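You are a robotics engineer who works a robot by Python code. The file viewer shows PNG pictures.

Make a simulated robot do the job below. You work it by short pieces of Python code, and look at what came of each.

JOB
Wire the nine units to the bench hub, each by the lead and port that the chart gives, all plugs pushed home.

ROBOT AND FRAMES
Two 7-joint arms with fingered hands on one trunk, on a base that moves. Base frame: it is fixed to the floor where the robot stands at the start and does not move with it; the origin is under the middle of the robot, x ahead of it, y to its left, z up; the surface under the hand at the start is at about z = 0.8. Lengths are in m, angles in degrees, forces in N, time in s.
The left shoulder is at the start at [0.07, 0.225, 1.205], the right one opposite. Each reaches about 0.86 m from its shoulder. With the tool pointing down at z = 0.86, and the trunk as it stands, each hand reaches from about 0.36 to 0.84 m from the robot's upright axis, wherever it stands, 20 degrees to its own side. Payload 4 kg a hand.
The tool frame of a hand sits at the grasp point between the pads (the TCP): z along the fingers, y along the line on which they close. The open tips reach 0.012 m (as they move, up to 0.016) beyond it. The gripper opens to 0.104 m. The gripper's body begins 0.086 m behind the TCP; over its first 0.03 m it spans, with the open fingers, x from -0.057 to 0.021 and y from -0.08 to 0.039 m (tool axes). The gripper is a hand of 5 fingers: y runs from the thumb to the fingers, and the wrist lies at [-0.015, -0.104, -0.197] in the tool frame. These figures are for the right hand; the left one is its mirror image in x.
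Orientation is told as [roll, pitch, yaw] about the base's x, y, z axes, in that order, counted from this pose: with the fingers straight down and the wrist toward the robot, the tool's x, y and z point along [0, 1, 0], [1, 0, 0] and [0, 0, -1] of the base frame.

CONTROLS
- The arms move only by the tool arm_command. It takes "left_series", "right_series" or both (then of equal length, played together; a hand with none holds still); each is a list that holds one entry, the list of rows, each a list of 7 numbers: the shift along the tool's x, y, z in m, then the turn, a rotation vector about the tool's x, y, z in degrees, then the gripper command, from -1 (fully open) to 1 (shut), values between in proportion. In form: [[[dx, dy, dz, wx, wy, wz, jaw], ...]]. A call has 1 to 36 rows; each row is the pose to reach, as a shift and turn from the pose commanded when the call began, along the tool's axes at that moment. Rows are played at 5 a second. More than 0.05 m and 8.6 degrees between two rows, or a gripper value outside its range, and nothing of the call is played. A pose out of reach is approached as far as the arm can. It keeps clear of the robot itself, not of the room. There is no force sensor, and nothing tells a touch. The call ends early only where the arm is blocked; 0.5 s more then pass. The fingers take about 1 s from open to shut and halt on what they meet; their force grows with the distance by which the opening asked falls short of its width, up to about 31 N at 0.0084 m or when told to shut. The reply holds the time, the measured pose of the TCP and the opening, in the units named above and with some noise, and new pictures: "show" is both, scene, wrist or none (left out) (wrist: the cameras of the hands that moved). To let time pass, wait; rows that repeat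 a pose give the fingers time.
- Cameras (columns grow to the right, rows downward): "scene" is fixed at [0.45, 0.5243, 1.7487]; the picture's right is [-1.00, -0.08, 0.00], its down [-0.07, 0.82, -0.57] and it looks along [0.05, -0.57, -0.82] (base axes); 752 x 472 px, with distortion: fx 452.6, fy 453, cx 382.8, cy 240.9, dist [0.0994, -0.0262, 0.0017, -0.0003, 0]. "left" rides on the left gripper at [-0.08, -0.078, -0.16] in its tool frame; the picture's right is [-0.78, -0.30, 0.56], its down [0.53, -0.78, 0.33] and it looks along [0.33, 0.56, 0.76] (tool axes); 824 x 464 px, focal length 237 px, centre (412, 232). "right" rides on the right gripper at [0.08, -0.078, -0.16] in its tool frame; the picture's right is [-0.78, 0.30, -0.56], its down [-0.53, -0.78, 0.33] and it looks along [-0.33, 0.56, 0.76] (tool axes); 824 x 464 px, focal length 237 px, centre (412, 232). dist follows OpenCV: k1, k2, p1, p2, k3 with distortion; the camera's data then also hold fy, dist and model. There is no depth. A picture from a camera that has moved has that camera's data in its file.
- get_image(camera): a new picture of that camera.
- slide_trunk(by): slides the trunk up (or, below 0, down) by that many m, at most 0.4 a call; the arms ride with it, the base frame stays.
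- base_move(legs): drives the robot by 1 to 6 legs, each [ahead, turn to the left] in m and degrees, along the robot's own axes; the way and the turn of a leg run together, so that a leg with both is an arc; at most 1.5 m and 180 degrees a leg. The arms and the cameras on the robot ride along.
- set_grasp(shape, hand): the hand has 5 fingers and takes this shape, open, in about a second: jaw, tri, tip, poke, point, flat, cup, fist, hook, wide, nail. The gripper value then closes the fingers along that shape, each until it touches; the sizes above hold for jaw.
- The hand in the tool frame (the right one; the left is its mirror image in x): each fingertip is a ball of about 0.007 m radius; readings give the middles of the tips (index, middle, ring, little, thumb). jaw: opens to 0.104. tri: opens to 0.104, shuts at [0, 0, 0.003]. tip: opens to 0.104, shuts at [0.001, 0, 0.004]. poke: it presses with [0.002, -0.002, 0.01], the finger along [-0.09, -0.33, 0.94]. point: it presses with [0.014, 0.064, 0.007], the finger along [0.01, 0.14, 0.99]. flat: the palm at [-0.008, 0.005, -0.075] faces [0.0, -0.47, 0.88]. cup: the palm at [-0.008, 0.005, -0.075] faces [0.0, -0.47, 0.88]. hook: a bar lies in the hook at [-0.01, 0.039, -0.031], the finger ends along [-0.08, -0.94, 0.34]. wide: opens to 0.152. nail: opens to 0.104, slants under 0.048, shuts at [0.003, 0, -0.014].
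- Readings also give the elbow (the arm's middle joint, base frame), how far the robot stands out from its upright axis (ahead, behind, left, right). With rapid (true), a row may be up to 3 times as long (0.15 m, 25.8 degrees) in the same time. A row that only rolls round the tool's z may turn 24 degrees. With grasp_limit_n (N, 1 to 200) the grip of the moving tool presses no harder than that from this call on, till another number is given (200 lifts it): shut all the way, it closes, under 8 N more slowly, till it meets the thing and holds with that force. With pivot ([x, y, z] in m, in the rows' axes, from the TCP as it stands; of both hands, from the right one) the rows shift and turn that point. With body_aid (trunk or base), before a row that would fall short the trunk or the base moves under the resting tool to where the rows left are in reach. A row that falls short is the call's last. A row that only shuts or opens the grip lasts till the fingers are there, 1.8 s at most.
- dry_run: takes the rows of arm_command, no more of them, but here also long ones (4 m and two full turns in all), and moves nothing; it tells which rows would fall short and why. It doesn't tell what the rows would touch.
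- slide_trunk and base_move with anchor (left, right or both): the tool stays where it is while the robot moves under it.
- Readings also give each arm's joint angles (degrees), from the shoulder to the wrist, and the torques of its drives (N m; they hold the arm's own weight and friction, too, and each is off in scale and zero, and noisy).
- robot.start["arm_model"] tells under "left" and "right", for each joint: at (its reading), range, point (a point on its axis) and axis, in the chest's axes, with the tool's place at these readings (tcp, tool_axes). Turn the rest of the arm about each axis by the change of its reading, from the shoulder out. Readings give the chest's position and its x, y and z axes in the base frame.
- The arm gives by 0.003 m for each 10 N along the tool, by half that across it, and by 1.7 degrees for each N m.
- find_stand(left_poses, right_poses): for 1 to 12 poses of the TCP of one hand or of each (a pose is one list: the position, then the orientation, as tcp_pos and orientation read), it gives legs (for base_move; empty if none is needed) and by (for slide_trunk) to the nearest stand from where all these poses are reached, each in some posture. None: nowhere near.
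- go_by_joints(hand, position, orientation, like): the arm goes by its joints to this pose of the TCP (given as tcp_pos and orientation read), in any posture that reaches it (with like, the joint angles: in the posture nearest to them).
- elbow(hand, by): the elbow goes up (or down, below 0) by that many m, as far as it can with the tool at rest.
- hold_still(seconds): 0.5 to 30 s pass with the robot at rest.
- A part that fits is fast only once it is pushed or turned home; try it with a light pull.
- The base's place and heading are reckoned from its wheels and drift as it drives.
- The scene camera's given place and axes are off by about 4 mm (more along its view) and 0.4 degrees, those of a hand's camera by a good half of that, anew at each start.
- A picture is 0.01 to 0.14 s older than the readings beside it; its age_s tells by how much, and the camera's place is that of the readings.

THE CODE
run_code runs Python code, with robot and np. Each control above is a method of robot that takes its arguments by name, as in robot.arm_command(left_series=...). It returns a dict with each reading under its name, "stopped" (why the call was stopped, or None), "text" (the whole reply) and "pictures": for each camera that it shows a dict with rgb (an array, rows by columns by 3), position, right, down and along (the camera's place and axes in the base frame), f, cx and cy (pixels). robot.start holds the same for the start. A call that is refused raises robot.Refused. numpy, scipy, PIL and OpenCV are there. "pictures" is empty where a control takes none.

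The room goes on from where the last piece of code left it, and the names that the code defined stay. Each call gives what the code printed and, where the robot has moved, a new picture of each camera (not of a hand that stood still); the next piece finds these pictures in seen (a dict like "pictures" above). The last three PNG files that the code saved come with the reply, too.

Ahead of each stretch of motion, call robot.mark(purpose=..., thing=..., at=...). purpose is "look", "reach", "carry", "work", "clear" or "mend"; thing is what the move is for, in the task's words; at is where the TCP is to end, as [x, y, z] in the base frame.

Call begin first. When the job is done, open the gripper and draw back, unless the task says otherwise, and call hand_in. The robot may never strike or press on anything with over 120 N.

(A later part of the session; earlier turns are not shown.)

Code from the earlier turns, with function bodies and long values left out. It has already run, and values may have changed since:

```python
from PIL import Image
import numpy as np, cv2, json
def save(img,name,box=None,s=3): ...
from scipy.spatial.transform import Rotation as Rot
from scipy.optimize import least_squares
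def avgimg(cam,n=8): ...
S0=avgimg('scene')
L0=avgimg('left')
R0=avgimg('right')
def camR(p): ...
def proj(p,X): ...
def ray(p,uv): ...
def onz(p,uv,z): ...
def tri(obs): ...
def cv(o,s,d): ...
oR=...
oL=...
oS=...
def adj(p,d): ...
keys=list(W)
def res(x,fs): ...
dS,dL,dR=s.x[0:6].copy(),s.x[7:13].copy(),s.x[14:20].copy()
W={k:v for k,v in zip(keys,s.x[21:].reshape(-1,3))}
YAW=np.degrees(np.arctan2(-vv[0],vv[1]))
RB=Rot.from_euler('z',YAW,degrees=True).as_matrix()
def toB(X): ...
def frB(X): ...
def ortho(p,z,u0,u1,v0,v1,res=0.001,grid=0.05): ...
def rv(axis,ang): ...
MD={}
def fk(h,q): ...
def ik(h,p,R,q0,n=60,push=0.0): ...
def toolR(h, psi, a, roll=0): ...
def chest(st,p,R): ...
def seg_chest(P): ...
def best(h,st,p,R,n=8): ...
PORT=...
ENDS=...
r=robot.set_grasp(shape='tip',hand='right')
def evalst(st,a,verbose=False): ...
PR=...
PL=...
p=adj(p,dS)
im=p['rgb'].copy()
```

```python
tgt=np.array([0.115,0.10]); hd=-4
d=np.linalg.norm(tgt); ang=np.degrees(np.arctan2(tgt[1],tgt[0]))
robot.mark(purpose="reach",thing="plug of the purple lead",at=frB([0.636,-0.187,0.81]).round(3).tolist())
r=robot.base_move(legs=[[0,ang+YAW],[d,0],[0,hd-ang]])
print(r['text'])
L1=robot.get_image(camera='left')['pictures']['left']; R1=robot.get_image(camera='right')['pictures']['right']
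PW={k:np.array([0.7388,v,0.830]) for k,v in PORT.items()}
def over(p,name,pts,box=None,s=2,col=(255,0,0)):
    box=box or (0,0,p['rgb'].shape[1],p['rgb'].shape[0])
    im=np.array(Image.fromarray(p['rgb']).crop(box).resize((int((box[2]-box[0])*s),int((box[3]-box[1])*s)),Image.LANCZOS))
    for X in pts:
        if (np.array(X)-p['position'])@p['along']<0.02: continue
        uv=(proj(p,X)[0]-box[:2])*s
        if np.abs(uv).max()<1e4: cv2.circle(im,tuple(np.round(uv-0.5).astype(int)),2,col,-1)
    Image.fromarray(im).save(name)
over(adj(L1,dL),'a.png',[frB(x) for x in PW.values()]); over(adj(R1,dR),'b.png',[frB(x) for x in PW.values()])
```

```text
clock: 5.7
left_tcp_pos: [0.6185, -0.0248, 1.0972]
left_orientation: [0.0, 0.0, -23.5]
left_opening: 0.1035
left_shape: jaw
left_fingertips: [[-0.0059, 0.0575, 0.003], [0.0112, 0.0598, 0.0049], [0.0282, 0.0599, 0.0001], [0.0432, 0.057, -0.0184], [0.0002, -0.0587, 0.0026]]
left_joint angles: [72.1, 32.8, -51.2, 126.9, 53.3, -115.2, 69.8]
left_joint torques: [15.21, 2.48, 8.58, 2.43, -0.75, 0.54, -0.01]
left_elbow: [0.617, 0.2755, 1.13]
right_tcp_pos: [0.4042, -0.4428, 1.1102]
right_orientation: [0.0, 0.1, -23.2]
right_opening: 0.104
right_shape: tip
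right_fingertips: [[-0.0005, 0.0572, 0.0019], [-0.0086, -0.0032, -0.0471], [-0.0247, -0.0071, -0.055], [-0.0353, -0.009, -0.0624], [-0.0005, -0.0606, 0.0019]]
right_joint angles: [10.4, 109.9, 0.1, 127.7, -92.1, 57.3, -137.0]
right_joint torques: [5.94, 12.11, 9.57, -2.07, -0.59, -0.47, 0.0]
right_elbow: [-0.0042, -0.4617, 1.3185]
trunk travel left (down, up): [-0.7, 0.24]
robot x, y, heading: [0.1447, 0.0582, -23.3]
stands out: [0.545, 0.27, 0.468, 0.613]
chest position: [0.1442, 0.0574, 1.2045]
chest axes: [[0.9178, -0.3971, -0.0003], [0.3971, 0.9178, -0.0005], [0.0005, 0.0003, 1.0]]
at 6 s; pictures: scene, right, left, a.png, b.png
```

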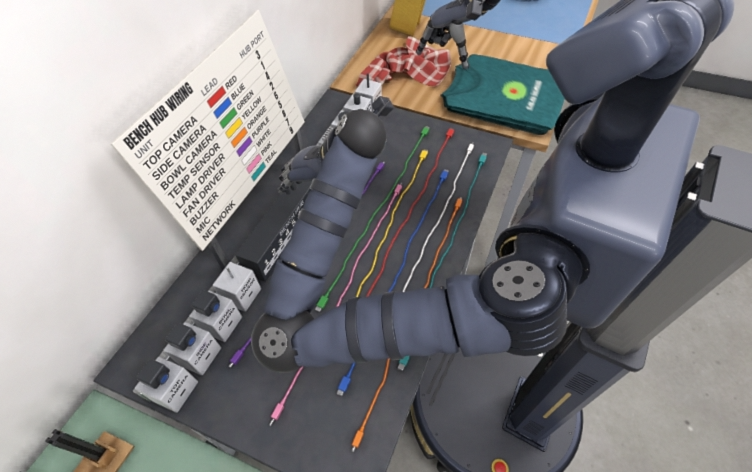

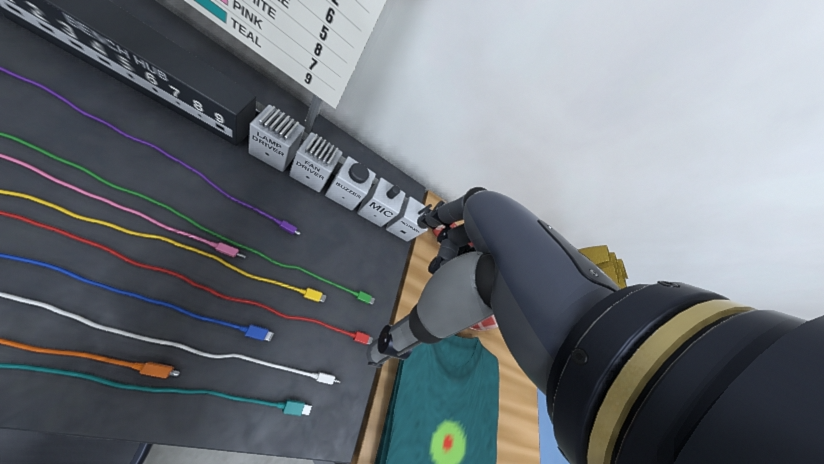

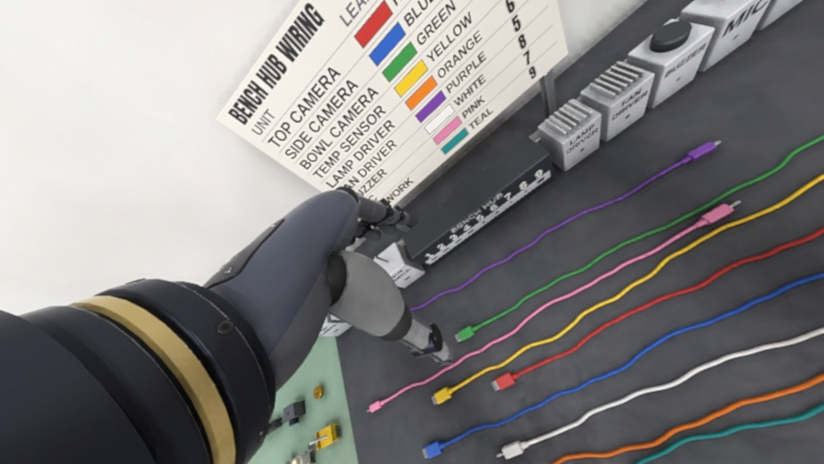

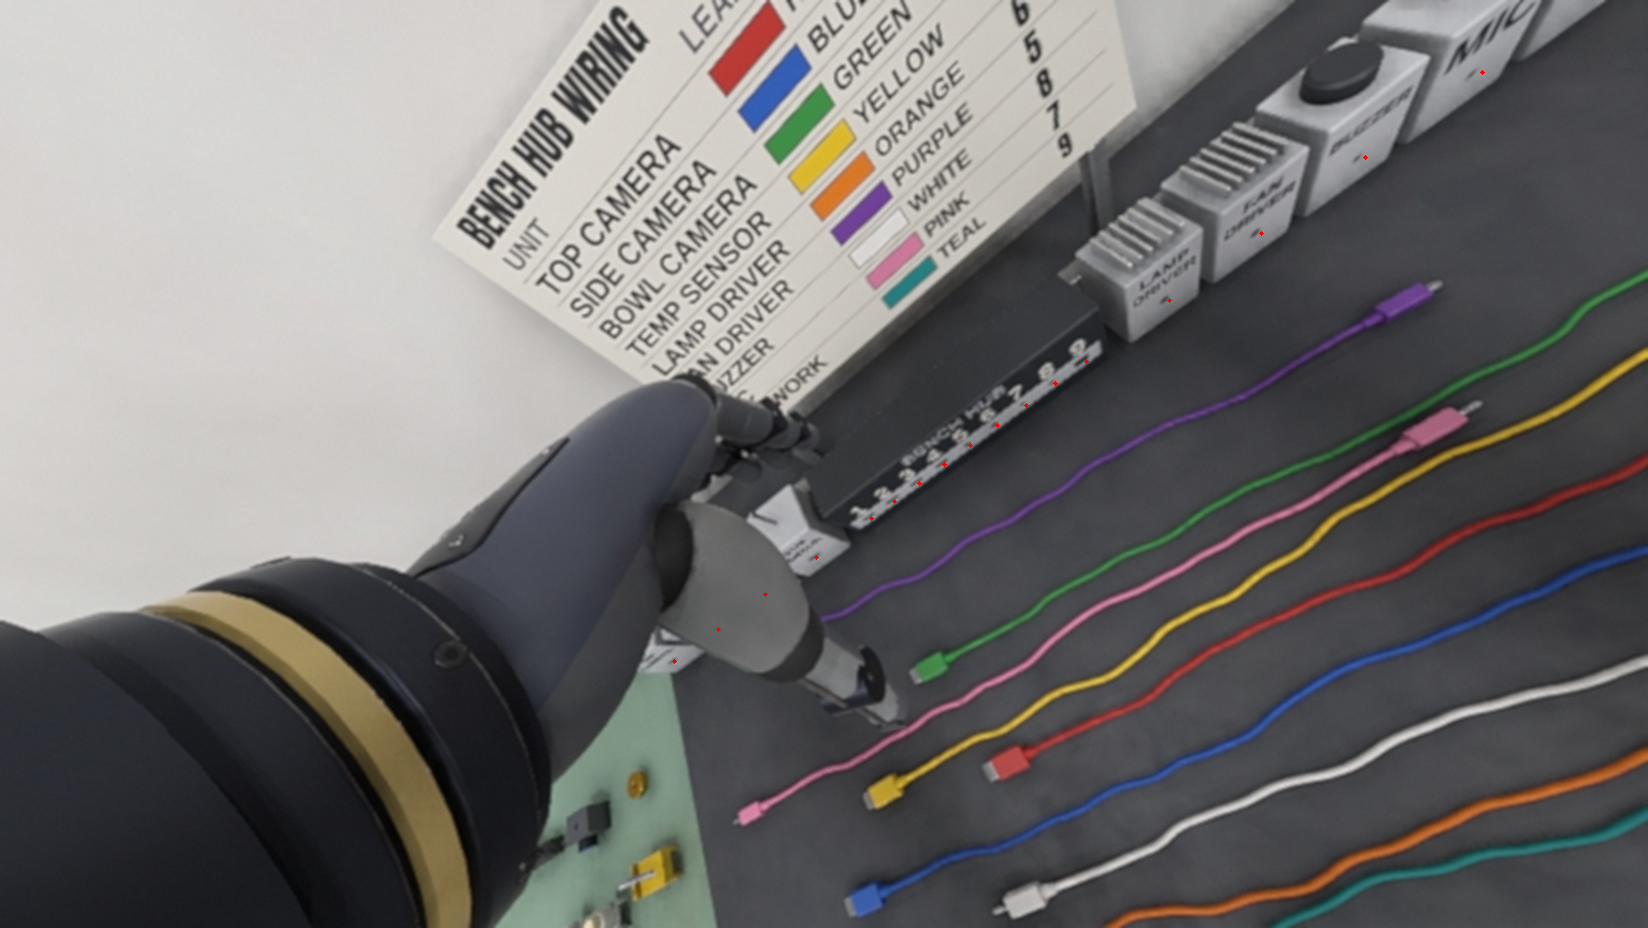

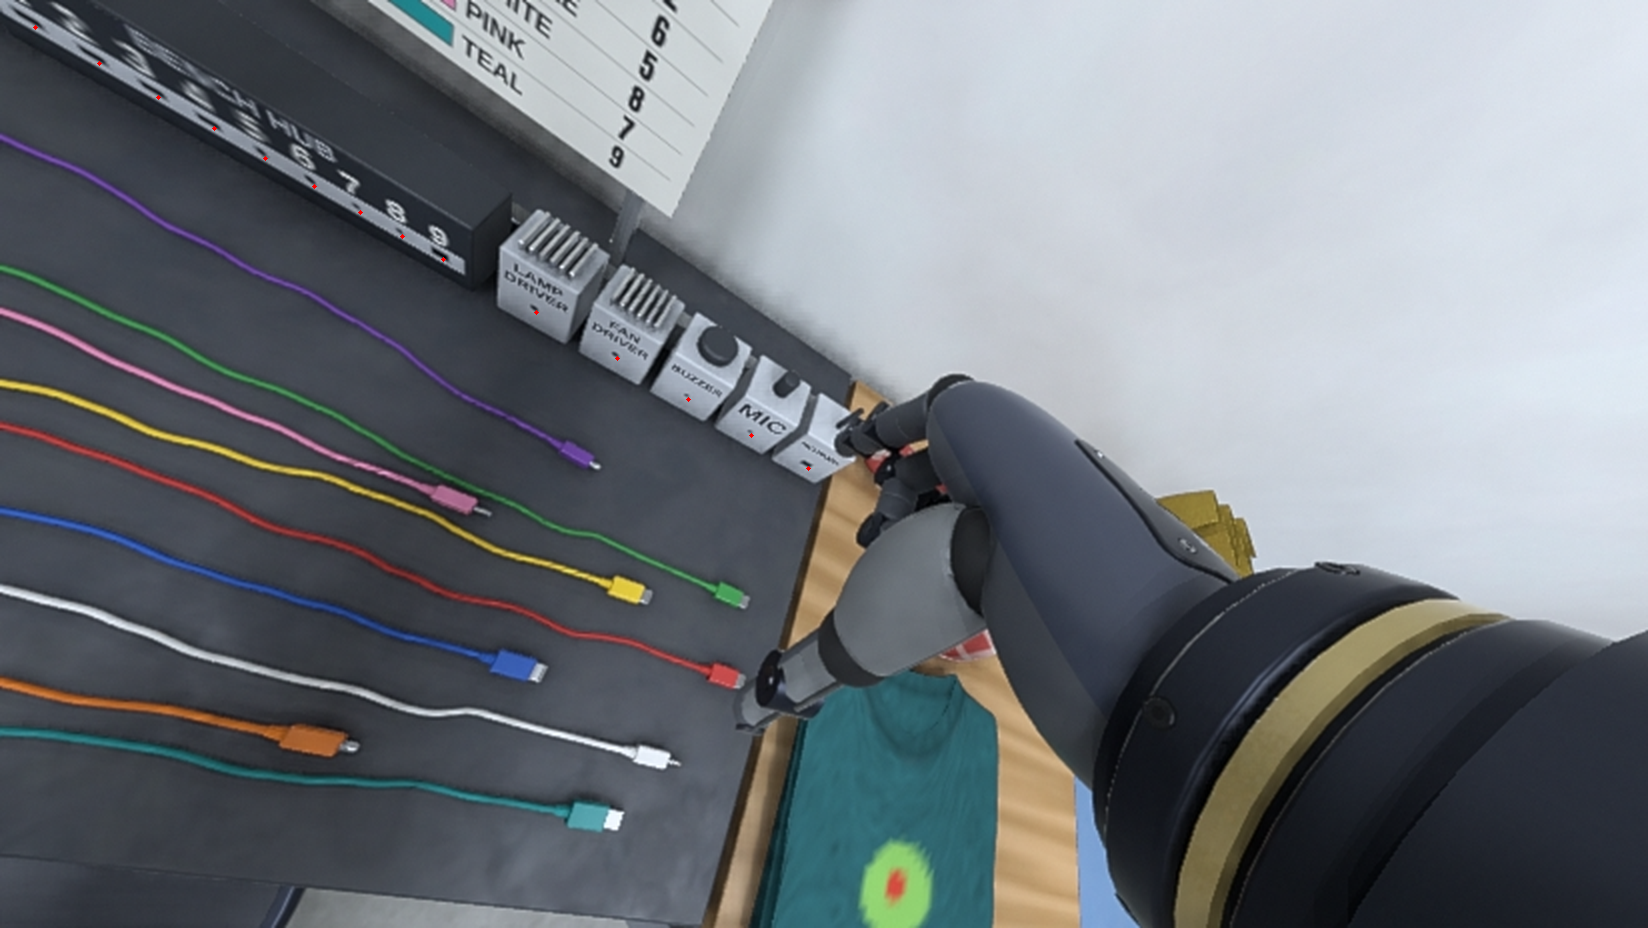

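```python
def cam2B(p):
    q={k:v for k,v in p.items() if k!='all'}
    for k in('position','right','down','along'): q[k]=toB(p[k])
    return q
CAL=dict(scene=np.array(dS),left=np.array(dL),right=np.array(dR))
STAND={0:np.zeros(3),1:np.zeros(3)}; cur=1   # du mm, dv mm, dtheta deg about (0.12,0.1)
C0=np.array([0.12,0.1,0])
def stT(o):
    Rz=Rot.from_euler('z',o[2],degrees=True).as_matrix(); return Rz, C0-Rz@C0+np.array([o[0],o[1],0])*1e-3
def mk(p,cam,stand=None,cal=None,off=None):
    q=adj(cam2B(p),CAL[cam] if cal is None else cal)
    if cam!='scene':
        Rz,t=stT(STAND[cur if stand is None else stand] if off is None else off)
        q['position']=Rz@q['position']+t
        for k in('right','down','along'): q[k]=Rz@q[k]
    return q
def plane(c,O,ex,ey,nx,ny,res):
    xs=(np.arange(nx)-(nx-1)/2)*res; ys=(np.arange(ny)-(ny-1)/2)*res
    Xg,Yg=np.meshgrid(xs,ys); X=np.array(O)+Xg.reshape(-1,1)*np.array(ex)+Yg.reshape(-1,1)*np.array(ey)
    uv=proj(c,X)-0.5
    return cv2.remap(c['rgb'],uv[:,0].reshape(ny,nx).astype(np.float32),uv[:,1].reshape(ny,nx).astype(np.float32),cv2.INTER_CUBIC)
def face(c,v,w=0.06,h=0.06,res=0.0002,z=0.83,u=0.7388): return plane(c,[u,v,z],[0,-1,0],[0,0,-1],int(w/res),int(h/res),res)
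def top(c,u,v,z=0.81,w=0.06,h=0.04,res=0.0002): return plane(c,[u,v,z],[0,-1,0],[-1,0,0],int(w/res),int(h/res),res)
ims=[face(mk(p,cam,s_),-0.09,w=0.75,h=0.1,res=0.0005,z=0.84) for p,cam,s_ in((L0,'left',0),(R0,'right',0),(L1,'left',1),(R1,'right',1))]
Image.fromarray(np.vstack(ims)).save('a.png')
rows=[]
for k,(l,r_) in ENDS.items():
    rows.append(np.hstack([top(mk(p,cam,s_),*e) for p,cam,s_,e in((L1,'left',1,l),(R0,'right',0,r_),(R1,'right',1,r_),(L1,'left',1,r_))]))
Image.fromarray(np.vstack(rows)).save('b.png')
```

```text
at 6 s; pictures: a.png, b.png
```

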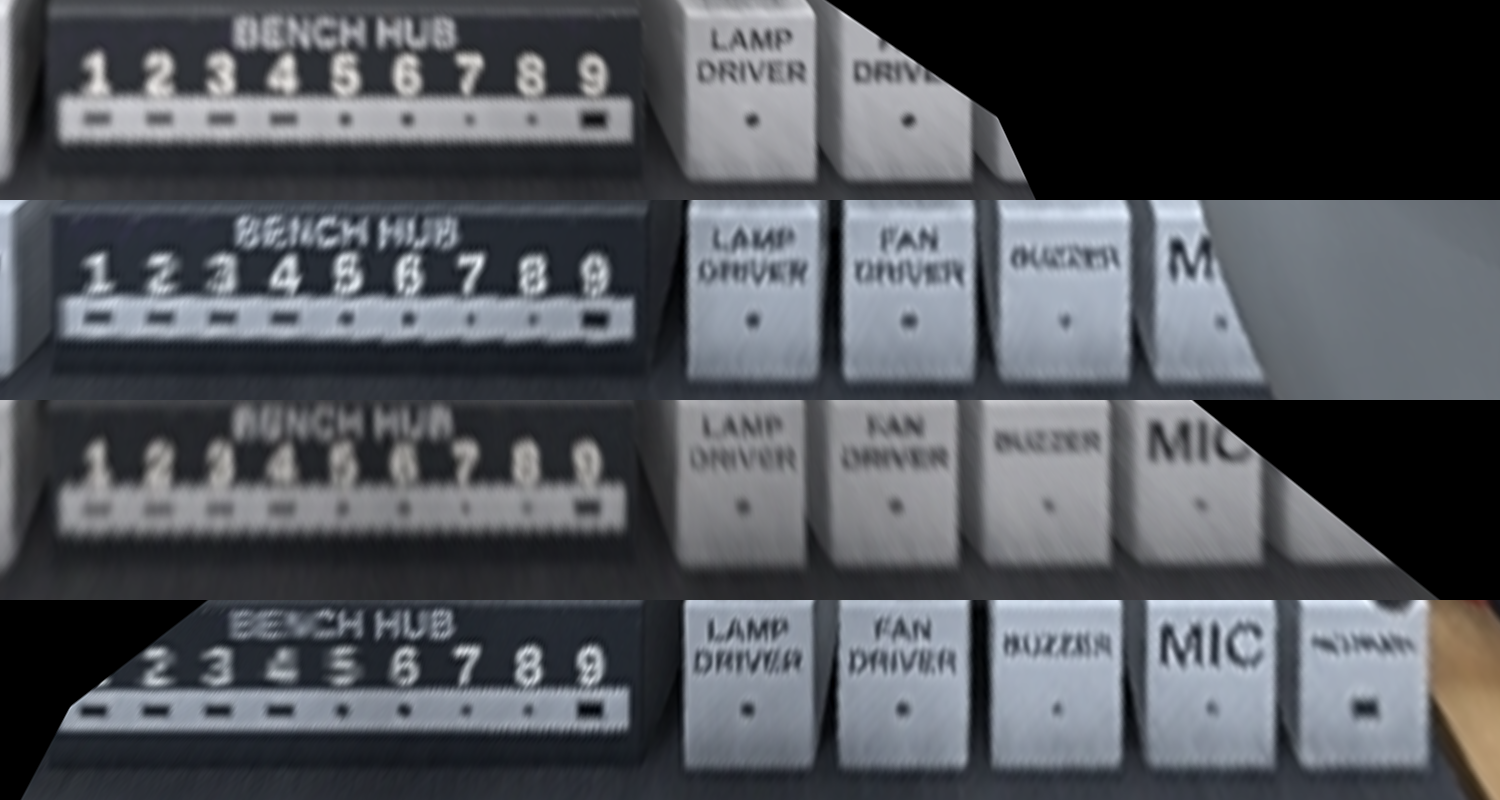

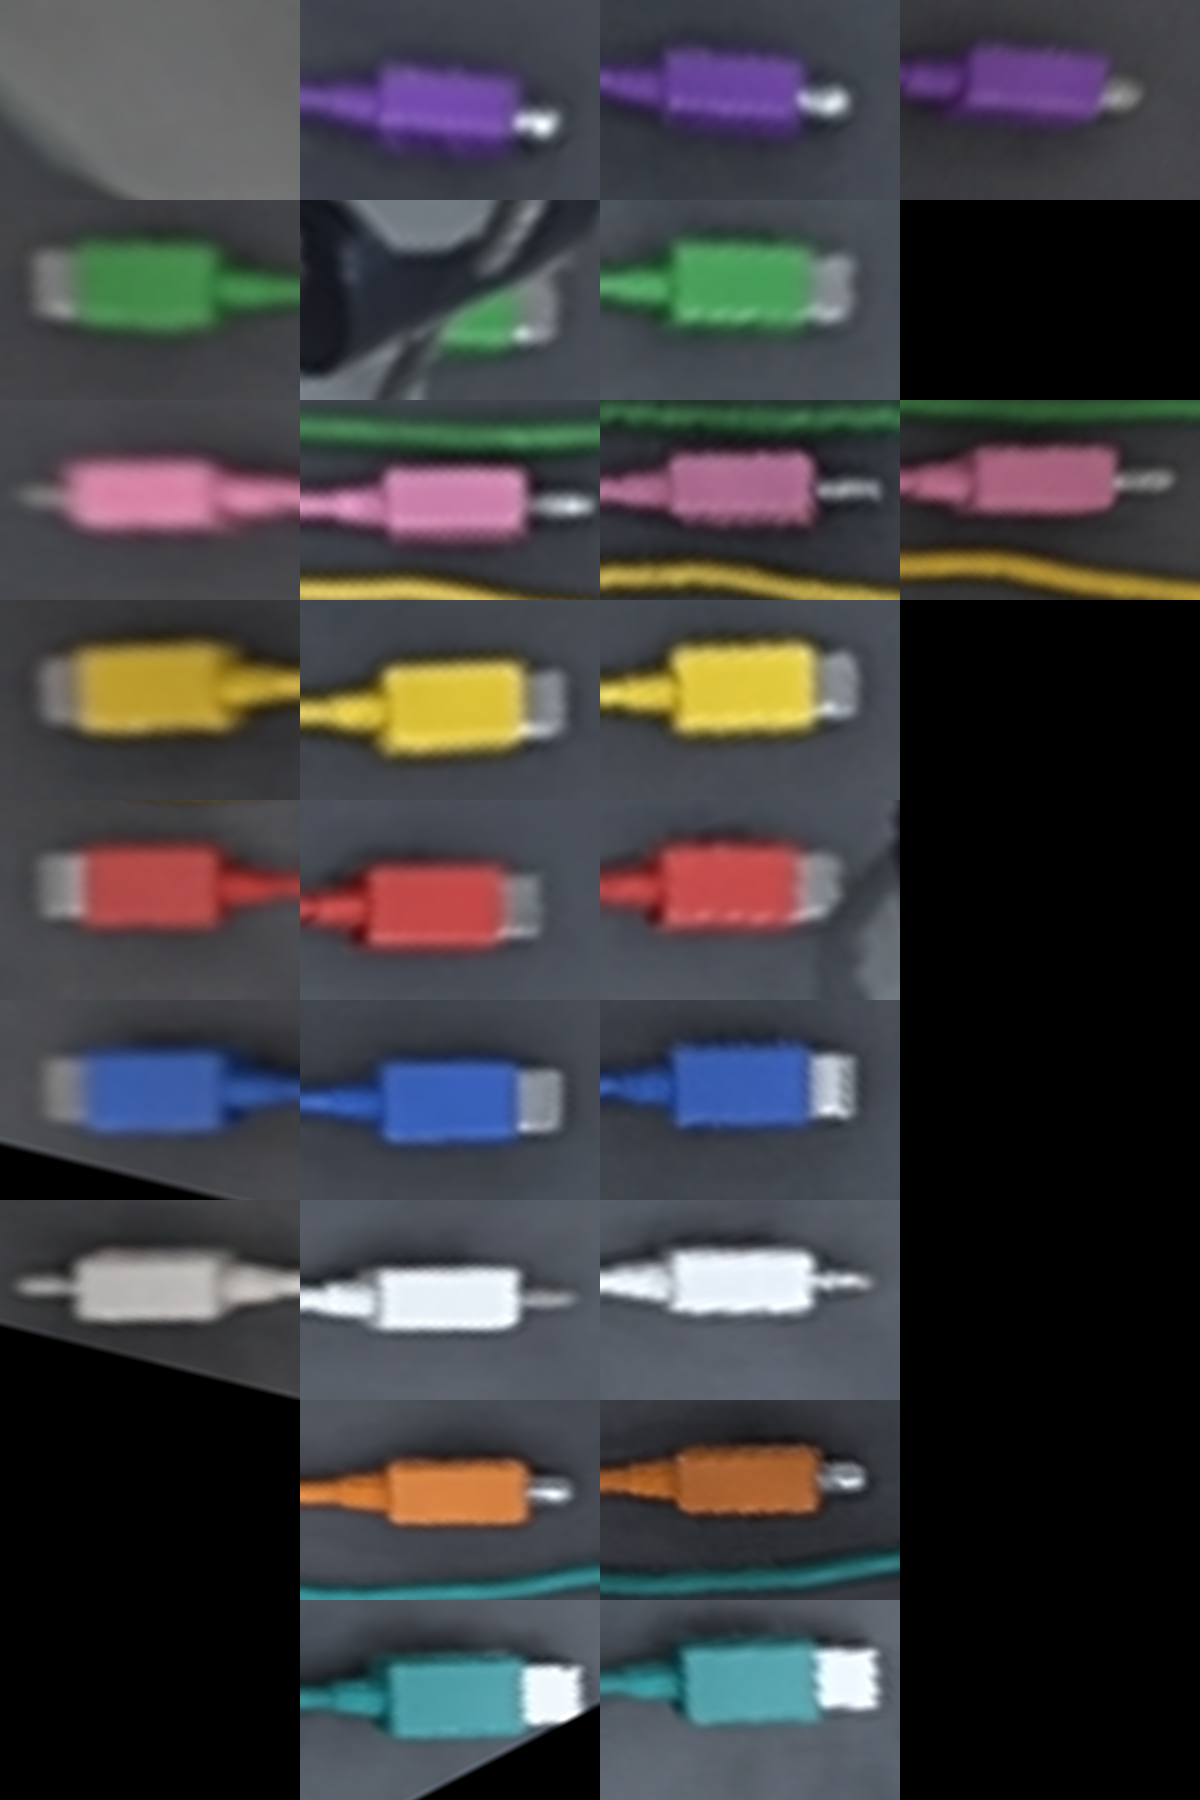

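```python
from scipy import ndimage as ndi
KIND=dict(TOP='usb',SIDE='usb',BOWL='usb',TEMP='usb',p1='usb',p2='usb',p3='usb',p4='usb',p5='dc',p6='dc',p7='au',p8='au',p9='rj',LAMP='dc',FAN='dc',BUZZ='au',MIC='au',NET='rj')
HOLE=dict(usb=(.013,.0055),dc=(.006,.006),au=(.004,.004),rj=(.0125,.009))
def findport(c,k,search=0.006,ret=False):
    X0=PW[k].copy(); res=0.0002
    uv=proj(c,X0)[0]; H,Wd=c['rgb'].shape[:2]
    if not(8<uv[0]<Wd-8 and 8<uv[1]<H-8) or (X0-c['position'])@c['along']<0.02 or c['position'][0]>0.725: return None
    hw,hh=HOLE[KIND[k]]
    im=face(c,X0[1],0.05,0.05,res,X0[2],X0[0]).astype(float).mean(2); n=im.shape[0]
    cl=ndi.grey_closing(im,size=(1,int((hw+0.009)/res))); d=ndi.gaussian_filter(cl-im,4)
    xs=(np.arange(n)-(n-1)/2)*res; Xg,Yg=np.meshgrid(xs,xs)
    ds=ndi.uniform_filter(d,(int(hh/res),int(hw/res))); ds[(abs(Xg)>search)|(abs(Yg)>search)]=0
    j,i=np.unravel_index(ds.argmax(),ds.shape); cx,cy=xs[i],xs[j]
    for it in range(4):
        m=(abs(Xg-cx)<hw/2+0.0035)&(abs(Yg-cy)<hh/2+0.0035); pk=d[m].max(); w=np.clip(d-0.3*pk,0,None)*m
        if w.sum()<=0: return None
        cx,cy=(w*Xg).sum()/w.sum(),(w*Yg).sum()/w.sum()
    X=X0+[0,-cx,-cy]
    return proj(c,X)[0],X,pk
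VIEWS=[]
def addview(p,cam,names,stand=None,search=0.006,w=1.0):
    c=mk(p,cam,stand); o={}
    for k in names:
        f=findport(c,k,search)
        if f is not None and f[2]>12: o[k]=f[0]; print(k,np.round((f[1]-PW[k])[1:]*1e3,1),int(f[2]),end='; ')
    print(); VIEWS.append(dict(p={k:v for k,v in p.items() if k not in('all',)},cam=cam,stand=cur if stand is None else stand,obs=o,w=w))
HUB=['p%d'%i for i in range(1,10)]
addview(S0,'scene',['TOP','SIDE','BOWL','TEMP','LAMP','FAN','BUZZ','MIC','NET'],0)
addview(L0,'left',HUB+['SIDE','BOWL','TEMP','LAMP','FAN'],0)
addview(R0,'right',HUB+['TEMP','BOWL','LAMP','FAN','BUZZ','MIC'],0)
addview(L1,'left',HUB+['TEMP','LAMP','FAN','BUZZ','MIC'],1,0.010)
addview(R1,'right',HUB+['LAMP','FAN','BUZZ','MIC','NET'],1,0.008)
EXTRA={}
for k in keys:
    if k not in PORT:
        EXTRA[k]=toB(W[k])
        for vi,o in((0,oS),(1,oL),(2,oR)):
            if k in o: VIEWS[vi]['obs'][k]=o[k]
PM=np.array([0.7388,0.830,0.1121,0.03115,0.313,-0.0912,0.0782,0.0])
def ports(pm):
    u,z,v5,ph,vt,vl,pu,sl=pm; V={'p%d'%i:v5+(5-i)*ph for i in range(1,10)}
    for i,k in enumerate(['TEMP','BOWL','SIDE','TOP']): V[k]=vt+i*pu
    for i,k in enumerate(['LAMP','FAN','BUZZ','MIC','NET']): V[k]=vl-i*pu
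    return {k:np.array([u+sl*v,v,z]) for k,v in V.items()}
def bundle(verbose=True):
    global PM,PW
    sk=[s_ for s_ in STAND if s_>0]; ek=list(EXTRA); ns=len(sk)
    def unpack(x):
        cal=dict(scene=x[0:6],left=x[6:12],right=x[12:18]); st_={0:np.zeros(3)}; st_.update({s_:x[18+3*i:21+3*i] for i,s_ in enumerate(sk)})
        j=18+3*ns; pm=x[j:j+8]*1e-3; ex={k:x[j+8+3*i:j+11+3*i]*1e-3 for i,k in enumerate(ek)}
        return cal,st_,pm,ex,x[j+8+3*len(ek):].reshape(-1,6)
    def rs(x,show=False):
        cal,st_,pm,ex,pv=unpack(x); P={**ports(pm),**ex}; r=[]
        for V,d in zip(VIEWS,pv):
            c=mk(V['p'],V['cam'],cal=cal[V['cam']]+d,off=st_[V['stand']]); ks=list(V['obs'])
            if not ks: continue
            e=proj(c,[P[k] for k in ks])-np.array([V['obs'][k] for k in ks])
            sg=np.array([0.25 if k in PORT else 0.6 for k in ks])[:,None]/V['w']
            r+=list((e/sg).ravel())
            if show: print(V['cam'],V['stand'],'rms',np.round(np.sqrt((e**2).mean()),2),'max',ks[np.abs(e).max(1).argmax()],np.round(np.abs(e).max(),2),np.round(d,2))
        r+=list(cal['scene']/[4,4,8,.4,.4,.4])+list(cal['left']/[2.5,2.5,4,.25,.25,.25])+list(cal['right']/[2.5,2.5,4,.25,.25,.25])
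        for s_ in sk: r+=list(st_[s_]/[10,10,1])
        r+=list((pv/[.4,.4,.4,.08,.08,.08]).ravel())
        return np.array(r)
    x0=np.r_[CAL['scene'],CAL['left'],CAL['right'],np.array([STAND[s_] for s_ in sk]).ravel(),PM*1e3,np.array([EXTRA[k] for k in ek]).ravel()*1e3,np.zeros(6*len(VIEWS))]
    s_=least_squares(rs,x0,loss='soft_l1',f_scale=2,max_nfev=15)
    cal,st_,pm,ex,pv=unpack(s_.x); CAL.update(cal); STAND.update(st_); PM=pm; EXTRA.update(ex); PW=ports(pm)
    if verbose:
        rs(s_.x,True); print({k:np.round(v,2).tolist() for k,v in cal.items()},{k:np.round(v,2).tolist() for k,v in st_.items()},np.round(pm,5))
bundle()
print({k:np.round(v,4).tolist() for k,v in EXTRA.items()})
```

```text
TOP [0.  1.8] 102; SIDE [0.3 1.8] 105; BOWL [0.5 1.7] 99; TEMP [0.7 1.6] 96; LAMP [1.4 1.4] 48; FAN [2.7 1.9] 47; BUZZ [3.3 1.5] 12; MIC [3.4 1.1] 31; NET [3.7 1.8] 86; 
p1 [-0.3  0.6] 91; p2 [-0.4  0.6] 91; p3 [-0.2  0.5] 91; p4 [-0.   0.4] 92; p5 [0.2 0.2] 92; p6 [0.2 0.1] 96; p7 [0.3 0.1] 59; p8 [0.2 0.1] 60; p9 [0.5 0.1] 139; SIDE [0.4 0.9] 71; BOWL [0.5 0.9] 78; TEMP [0.5 0.7] 82; LAMP [ 0.  -0.2] 108; FAN [ 0.1 -0.2] 111; 
p1 [-0.9  1.3] 111; p2 [-1.   1.1] 109; p3 [-0.7  1.1] 106; p4 [-0.6  0.9] 107; p5 [-0.4  0.8] 100; p6 [-0.4  0.5] 104; p7 [-0.4  0.3] 71; p8 [-0.3  0.2] 62; p9 [-0.2  0.1] 134; TEMP [0.2 1.6] 109; LAMP [-0.4 -0.2] 101; FAN [-0.3 -0.5] 95; BUZZ [-0.3 -0.7] 67; MIC [ 0.3 -1.3] 68; 
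p1 [-0.4  5.3] 50; p2 [0.3 5.2] 50; p3 [0.3 5.3] 52; p4 [0.2 5.4] 52; p5 [1.5 5.5] 47; p6 [2.  5.6] 48; p7 [2.4 6.1] 33; p8 [2.6 6.1] 34; p9 [3.7 6.2] 93; TEMP [-0.1  4.7] 51; LAMP [4.5 6.5] 57; FAN [6.4 6.8] 60; BUZZ [8.  7.2] 49; MIC [10.3  7.4] 44; 
p1 [1.4 4.5] 125; p2 [1.4 4.5] 124; p3 [1.5 4.6] 120; p4 [1.5 4.7] 117; p5 [1.6 4.7] 98; p6 [1.8 4.7] 98; p7 [2.  4.8] 75; p8 [2.  4.8] 74; p9 [2.4 5.1] 146; LAMP [2.2 5.2] 94; FAN [3.  5.4] 95; BUZZ [3.8 5.4] 67; MIC [5.  5.9] 64; NET [6.3 5.8] 134; 
scene 0 rms 0.21 max puR 0.55 [-0.04  0.1  -0.11 -0.01 -0.02  0.  ]
left 0 rms 0.15 max tempBR 0.54 [ 0.1  -0.24  0.29  0.03 -0.03 -0.02]
right 0 rms 0.17 max tempBR 0.56 [-0.07 -0.28 -0.18  0.08 -0.04  0.01]
left 1 rms 0.11 max p4 0.31 [-0.17  0.3  -0.4  -0.04  0.07  0.02]
right 1 rms 0.05 max MIC 0.18 [-0.08  0.08  0.26 -0.07  0.04 -0.02]
{'scene': [-0.79, -0.62, 0.15, -0.34, -0.6, 0.03], 'left': [-0.92, -0.34, 0.16, -0.1, 0.53, -0.04], 'right': [-1.08, 0.41, 0.16, 0.01, 0.04, -0.06]} {0: [0.0, 0.0, 0.0], 1: [-1.0, 0.38, -0.19]} [ 7.3899e-01  8.3015e-01  1.1196e-01  3.1060e-02  3.1343e-01 -9.1340e-02
  7.7960e-02  1.8000e-04]
{'bL': [0.4589, 0.406, 0.808], 'bR': [0.4598, -0.2264, 0.8035], 'chartBL': [0.8437, 0.2962, 0.9248], 'chartBR': [0.8426, -0.1542, 0.9227], 'gL': [0.5868, 0.2579, 0.8079], 'lampBL': [0.7392, -0.0591, 0.8006], 'lampBR': [0.7414, -0.1251, 0.7978], 'pkL': [0.5566, 0.5047, 0.8083], 'pkR': [0.5574, -0.1275, 0.8074], 'puL': [0.6948, 0.4433, 0.8069], 'puR': [0.6365, -0.1864, 0.8044], 'rL': [0.499, 0.2363, 0.8075], 'rR': [0.4993, -0.3966, 0.8029], 'tL': [0.3644, 0.3077, 0.8106], 'tR': [0.3796, -0.3224, 0.8112], 'tempBR': [0.7403, 0.2814, 0.7995], 'wL': [0.4224, 0.2767, 0.8106], 'yL': [0.5203, 0.3515, 0.8074], 'yR': [0.54, -0.2782, 0.8074]}
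at 6 s; pictures: none, as the robot has not moved
```

```python
RREF=np.array([[0,1,0],[1,0,0],[0,0,-1.]]).T
def o2R(o): return Rot.from_euler('xyz',o,degrees=True).as_matrix()@RREF
def R2o(R): return Rot.from_matrix(R@RREF.T).as_euler('xyz',degrees=True)
def w2b(p,R):
    Rz,t=stT(STAND[cur]); return Rz@RB.T@np.array(p)+t, Rz@RB.T@R
def b2w(p,R):
    Rz,t=stT(STAND[cur]); return RB@Rz.T@(np.array(p)-t), RB@Rz.T@R
last=r
CMD={h:(np.array(r[h+'_tcp_pos']),o2R(r[h+'_orientation'])) for h in('left','right')}   # commanded, in the reported frame
JAW=dict(left=-1.,right=-1.)
def meas(h,r_=None):
    r_=r_ or last; return w2b(r_[h+'_tcp_pos'],o2R(r_[h+'_orientation']))
def cmd(h): return w2b(*CMD[h])
def angs(h,R):
    sg=1 if h=='right' else -1
    e=Rot.from_matrix(R@toolR(h,0,0).T).as_euler('ZXY',degrees=True); return np.array([e[0],-e[2],e[1]])  # psi, a, roll
def jaw(w): return float(np.clip(1-2*w/0.104,-1,1))
def rows_for(h,poses):
    p0,R0_=cmd(h); out=[]
    for p,R,j in poses:
        out.append([*map(float,R0_.T@(np.array(p)-p0)),*map(float,Rot.from_matrix(R0_.T@R).as_rotvec(degrees=True)),float(j)])
    return out
def status(h):
    p,R=meas(h); pc,Rc=cmd(h); ft=np.array(last[h+'_fingertips'])
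    print(h,'t',last['clock'],'stop',last['stopped'],'pos',np.round(p,4),'ang',np.round(angs(h,R),1),'err mm',np.round((p-pc)*1e3,1),'deg',np.round(Rot.from_matrix(R@Rc.T).as_rotvec(degrees=True),1),'open',last[h+'_opening'])
    print('   q',last[h+'_joint angles'],'tq',last[h+'_joint torques'],'idx',ft[0]*1e3,'thumb',ft[4]*1e3,'chest z',last['chest position'][2])
PIC={}
def play(show='wrist',dry=False,quiet=False,**kw):
    global last
    hs=[h for h in('left','right') if h in kw]; ser={h:kw.pop(h) for h in hs}
    n=max(len(v) for v in ser.values())
    for h in hs: ser[h]=ser[h]+[ser[h][-1]]*(n-len(ser[h]))
    a_={h+'_series':[rows_for(h,ser[h])] for h in hs}
    if dry:
        d=robot.dry_run(**a_); print(n,'rows:',d['text']); return d
    last=robot.arm_command(show=show,**a_,**kw); PIC.update(last['pictures'])
    for h in hs:
        CMD[h]=b2w(*ser[h][-1][:2]); JAW[h]=ser[h][-1][2]
        if not quiet or last['stopped']: status(h)
    if last['stopped']: print('STOPPED',last['text'][:600])
    return last
from scipy.interpolate import PchipInterpolator
def path(h,wps,vp=0.035,va=7.0,nmin=2,start=None):
    # wps: (pos,(psi,a,roll),jaw); smooth through the waypoints, eased at both ends
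    p0,R0_=cmd(h) if start is None else start[:2]; j0=JAW[h] if start is None else start[2]
    K=[np.r_[p0,angs(h,R0_),j0]]+[np.r_[p,(list(a_)+[0])[:3],j] for p,a_,j in wps]
    K=np.array(K,float); K[0,3]+=360*np.round((K[1,3]-K[0,3])/360)
    seg=np.maximum(np.maximum(np.linalg.norm(np.diff(K[:,:3],axis=0),axis=1)/vp,np.linalg.norm(np.diff(K[:,3:6],axis=0),axis=1)/va),0.5)
    s_=np.r_[0,np.cumsum(seg)]; f=PchipInterpolator(s_,K) if len(K)>2 else (lambda t:K[0]+np.outer(t/s_[-1],K[1]-K[0]))
    n=max(nmin,int(np.ceil(s_[-1]+1.5)))
    while True:
        w=np.minimum(1,np.minimum((np.arange(n)+1)/2.2,(n-np.arange(n))/2.8)); t=np.cumsum(w)/w.sum()*s_[-1]
        Y=f(t); out=[(y[:3],toolR(h,*y[3:6]),float(np.clip(y[6],-1,1))) for y in Y]
        al=[(p0,R0_,0)]+out
        if all(np.linalg.norm(b[0]-a_[0])<0.048 and Rot.from_matrix(a_[1].T@b[1]).magnitude()<np.radians(8.4) for a_,b in zip(al,al[1:])): return out
        n+=1
def stand_now():
    p,R=w2b(last['chest position'],np.array(last['chest axes']).T); return (p[0],p[1],np.degrees(np.arctan2(R[1,0],R[0,0])),p[2])
def qfor(h,p,psi,a,q0=None,roll=0):
    sg=psi if h=='left' else -psi
    if q0 is None: q0=[80,25,-122,70,-78,100,55] if sg>45 else ([80,12,-117,75,-133,92,3] if sg>-45 else [75,0,-115,75,-152,45,-60])
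    q,e,P=ik(h,*chest(stand_now(),p,toolR(h,psi,a,roll)),q0,n=50,push=0.3); return q,e,P
def gobj(h,p,R,like):
    global last
    pw,Rw=b2w(p,R); last=robot.go_by_joints(hand=h,position=pw.tolist(),orientation=R2o(Rw).tolist(),like=[float(x) for x in like])
    CMD[h]=(pw,Rw); status(h)
def mark(purpose,thing,p): robot.mark(purpose=purpose,thing=thing,at=b2w(p,np.eye(3))[0].round(3).tolist())
def shot(cam):
    PIC[cam]=robot.get_image(camera=cam)['pictures'][cam]; return mk(PIC[cam],cam)
A=35
print(stand_now(),meas('right'),angs('right',meas('right')[1]))
for z in(0.87,0.81): print(qfor('right',(0.637,-0.185,z),-94,A)[:2])
Pth=path('right',[((0.637,-0.185,0.88),(-94,A),jaw(0.03))])
play(right=Pth,dry=True)
c=mk(R1,'right'); c2=mk(L1,'left'); c3=mk(R0,'right',0)
Image.fromarray(np.vstack([top(x,0.637,-0.186,0.811,0.08,0.04,0.0001) for x in(c,c2,c3)])).save('a.png')
```

```text
(np.float64(0.11753523046257734), np.float64(0.10057864772378196), np.float64(-5.087924405889861), np.float64(1.2044999999999997)) (array([ 0.52150339, -0.29262584,  1.1102    ]), array([[ 8.52686779e-02,  9.96356477e-01, -1.73897187e-03],
       [ 9.96357994e-01, -8.52685480e-02,  1.48821842e-04],
       [-5.42101086e-20, -1.74532837e-03, -9.99998477e-01]])) [8.51085249e+01 6.36110936e-15 1.00000000e-01]
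(array([  84.8842899 ,    4.88994078, -128.38494957,   41.0841271 ,
        -68.17952208,  110.22073668,   42.16304815]), np.float64(0.0002809598106402442))
(array([  73.64133877,   -0.35113235, -122.41653725,   24.50405225,
        -78.36667093,  109.84055498,   35.61364305]), np.float64(0.00010077879459061763))
28 rows: right hand would fall short: row 18, 19, 20, 21, 22, 23, 24, 25, 26, 27, 28 (row 18: joint 1, 2 at its end (1 is at the shoulder); short by 0.011 m and 7.0 degrees; another posture of the arm reaches the last pose; with body_aid the robot looks for a place from which the rows are in reach)
right fingertips at the last pose, as now bent (base frame): [[0.493, -0.357, 0.879], [0.563, -0.347, 0.914], [0.574, -0.333, 0.911], [0.58, -0.321, 0.91], [0.603, -0.402, 0.879]]
at 6 s; pictures: scene, a.png
```

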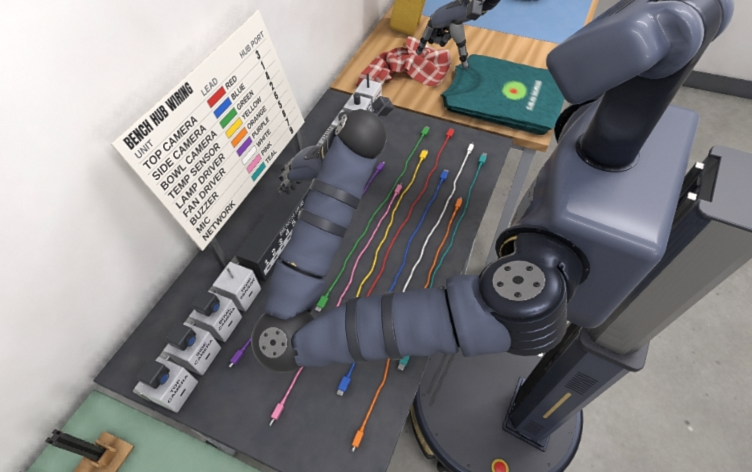

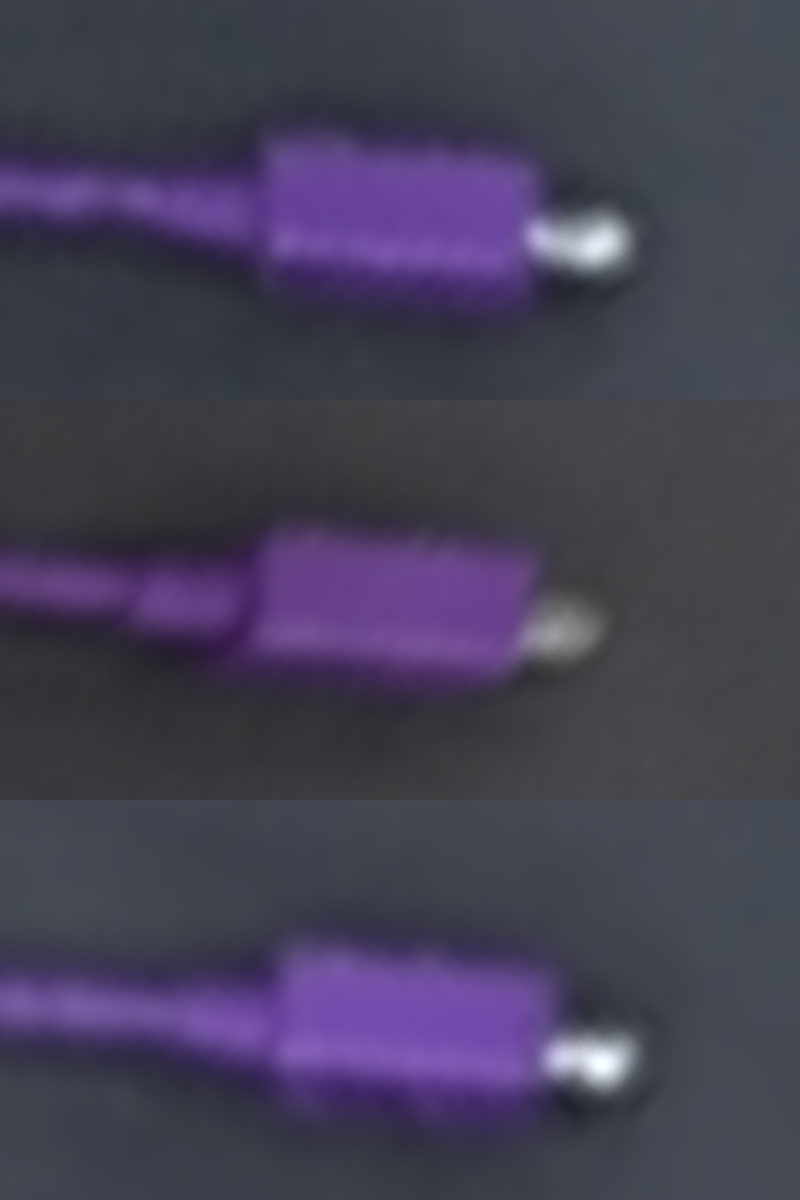

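```python
def jsim(h,q1,n=11,q0=None):
    st=stand_now(); q0=np.array(last[h+'_joint angles']) if q0 is None else np.array(q0); Rz=Rot.from_euler('z',st[2],degrees=True).as_matrix(); o=np.array([st[0],st[1],st[3]])
    for t in np.linspace(0,1,n):
        p,R,P,_=fk(h,q0+(np.array(q1)-q0)*t); print(round(t,1),'tcp',np.round(Rz@p+o,2),'wrist',np.round(Rz@P[5]+o,2),'elbow',np.round(Rz@P[3]+o,2),np.round(angs(h,Rz@R)))
q,e,P=qfor('right',(0.57,-0.22,0.95),-70,30); print(np.round(q),e)
jsim('right',q)
print(meas('left'))
```

```text
[ 106.   24. -131.   92.  -74.  103.   43.] 7.884713676672736e-05
0.0 tcp [ 0.52 -0.29  1.11] wrist [ 0.42 -0.3   1.31] elbow [ 0.14 -0.44  1.32] [85.  0. -0.]
0.1 tcp [ 0.52 -0.3   1.07] wrist [ 0.42 -0.34  1.27] elbow [ 0.14 -0.45  1.27] [65. 17. 10.]
0.2 tcp [ 0.52 -0.28  1.03] wrist [ 0.44 -0.35  1.23] elbow [ 0.15 -0.46  1.22] [50. 28. 26.]
0.3 tcp [ 0.53 -0.25  1.  ] wrist [ 0.47 -0.34  1.19] elbow [ 0.18 -0.46  1.18] [36. 28. 44.]
0.4 tcp [ 0.54 -0.21  0.96] wrist [ 0.5  -0.32  1.15] elbow [ 0.22 -0.45  1.15] [13. 14. 56.]
0.5 tcp [ 0.54 -0.16  0.93] wrist [ 0.53 -0.27  1.13] elbow [ 0.27 -0.44  1.14] [-19. -12.  57.]
0.6 tcp [ 0.54 -0.13  0.91] wrist [ 0.56 -0.22  1.11] elbow [ 0.32 -0.41  1.14] [-38. -27.  46.]
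0.7 tcp [ 0.54 -0.12  0.89] wrist [ 0.58 -0.17  1.1 ] elbow [ 0.37 -0.39  1.15] [-46. -25.  30.]
0.8 tcp [ 0.54 -0.13  0.89] wrist [ 0.6  -0.13  1.1 ] elbow [ 0.41 -0.35  1.19] [-51. -14.  14.]
0.9 tcp [ 0.55 -0.17  0.9 ] wrist [ 0.61 -0.09  1.1 ] elbow [ 0.44 -0.32  1.23] [-59.   5.   3.]
1.0 tcp [ 0.57 -0.22  0.95] wrist [ 0.63 -0.08  1.11] elbow [ 0.45 -0.28  1.28] [-70.  30.   0.]
(array([0.59364736, 0.17153334, 1.0972    ]), array([[ 0.0904844 ,  0.99589787,  0.        ],
       [ 0.99589787, -0.0904844 ,  0.        ],
       [ 0.        ,  0.        , -1.        ]]))
at 6 s; pictures: none, as the robot has not moved
```

```python
A=30
pp=(0.60,-0.20,0.92); q,e,P=qfor('right',pp,-80,A); print(np.round(q),e)
mark('reach','right plug of the purple lead',(0.637,-0.185,0.81))
gobj('right',pp,toolR('right',-80,A),q)
Pth=path('right',[((0.637,-0.185,0.845),(-94.5,A),jaw(0.028))],vp=0.025,nmin=5)
d=play(right=Pth+[((0.637,-0.185,0.812),Pth[-1][1],Pth[-1][2])],dry=True)
```

```text
[  99.   17. -130.   75.  -69.  104.   43.] 0.00010526828041577533
right t 10.5 stop None pos [ 0.5997 -0.1992  0.9199] ang [-80.1  29.8   0.1] err mm [-0.3  0.8 -0.1] deg [ 0.2 -0.1 -0.1] open 0.104
   q [98.4, 17.6, -128.3, 74.4, -70.2, 104.8, 43.6] tq [16.28, -0.78, 6.43, -1.4, 0.16, 0.63, -0.05] idx [-0.5 57.2  1.9] thumb [ -0.5 -60.6   1.9] chest z 1.205
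6 rows: every row is in reach
right fingertips at the last pose, as now bent (base frame): [[0.494, -0.355, 0.81], [0.563, -0.35, 0.848], [0.573, -0.334, 0.847], [0.579, -0.323, 0.848], [0.603, -0.401, 0.81]]
at 11 s; pictures: scene, right
```

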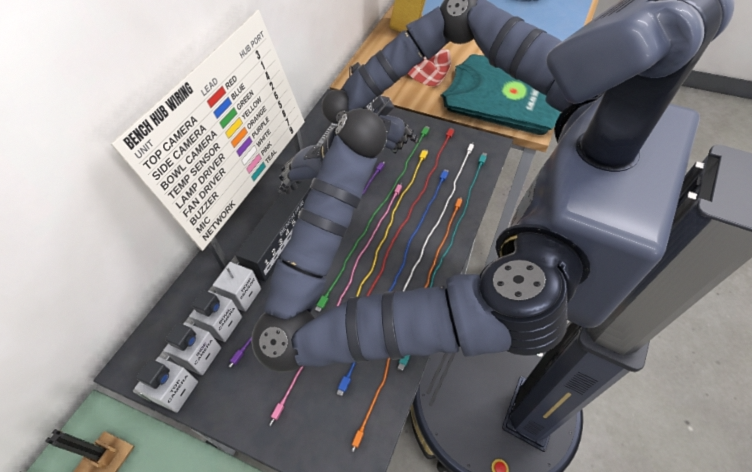

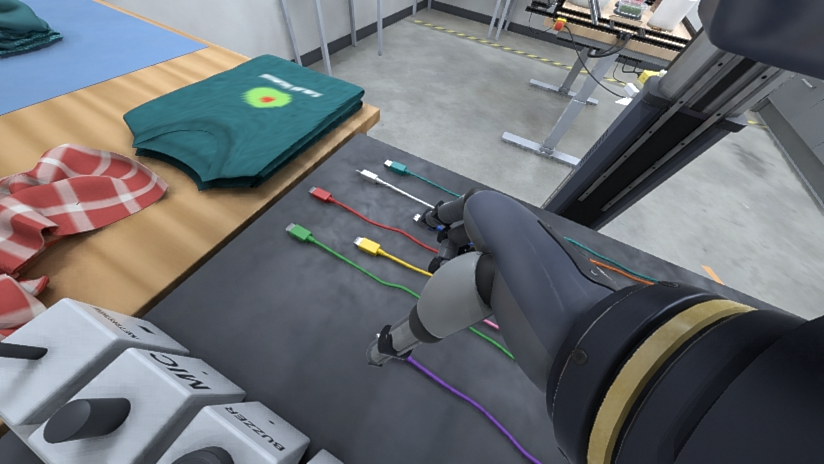

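```python
R2=seen['right']
play(right=Pth)
R3=PIC['right']; c=mk(R3,'right')
ft=np.array(last['right_fingertips']); p,R=meas('right')
over(c,'a.png',[p+R@ft[0],p+R@ft[4],[0.637,-0.186,0.811]],(330,200,490,360),6)
Image.fromarray(top(c,0.637,-0.186,0.811,0.08,0.06,0.0001)).save('b.png')
```

```text
right t 12.0 stop None pos [ 0.6372 -0.1839  0.844 ] ang [-94.6  30.1  -0.3] err mm [ 0.2  1.1 -1. ] deg [-0.1  0.3 -0.1] open 0.0368
   q [82.3, 5.1, -127.6, 37.7, -67.2, 107.5, 38.2] tq [18.28, -0.62, 3.98, -1.74, -0.22, 0.64, -0.07] idx [ 1.1 23.7  4.5] thumb [  0.1 -27.2   3.2] chest z 1.2046
at 12 s; pictures: scene, right, a.png, b.png
```

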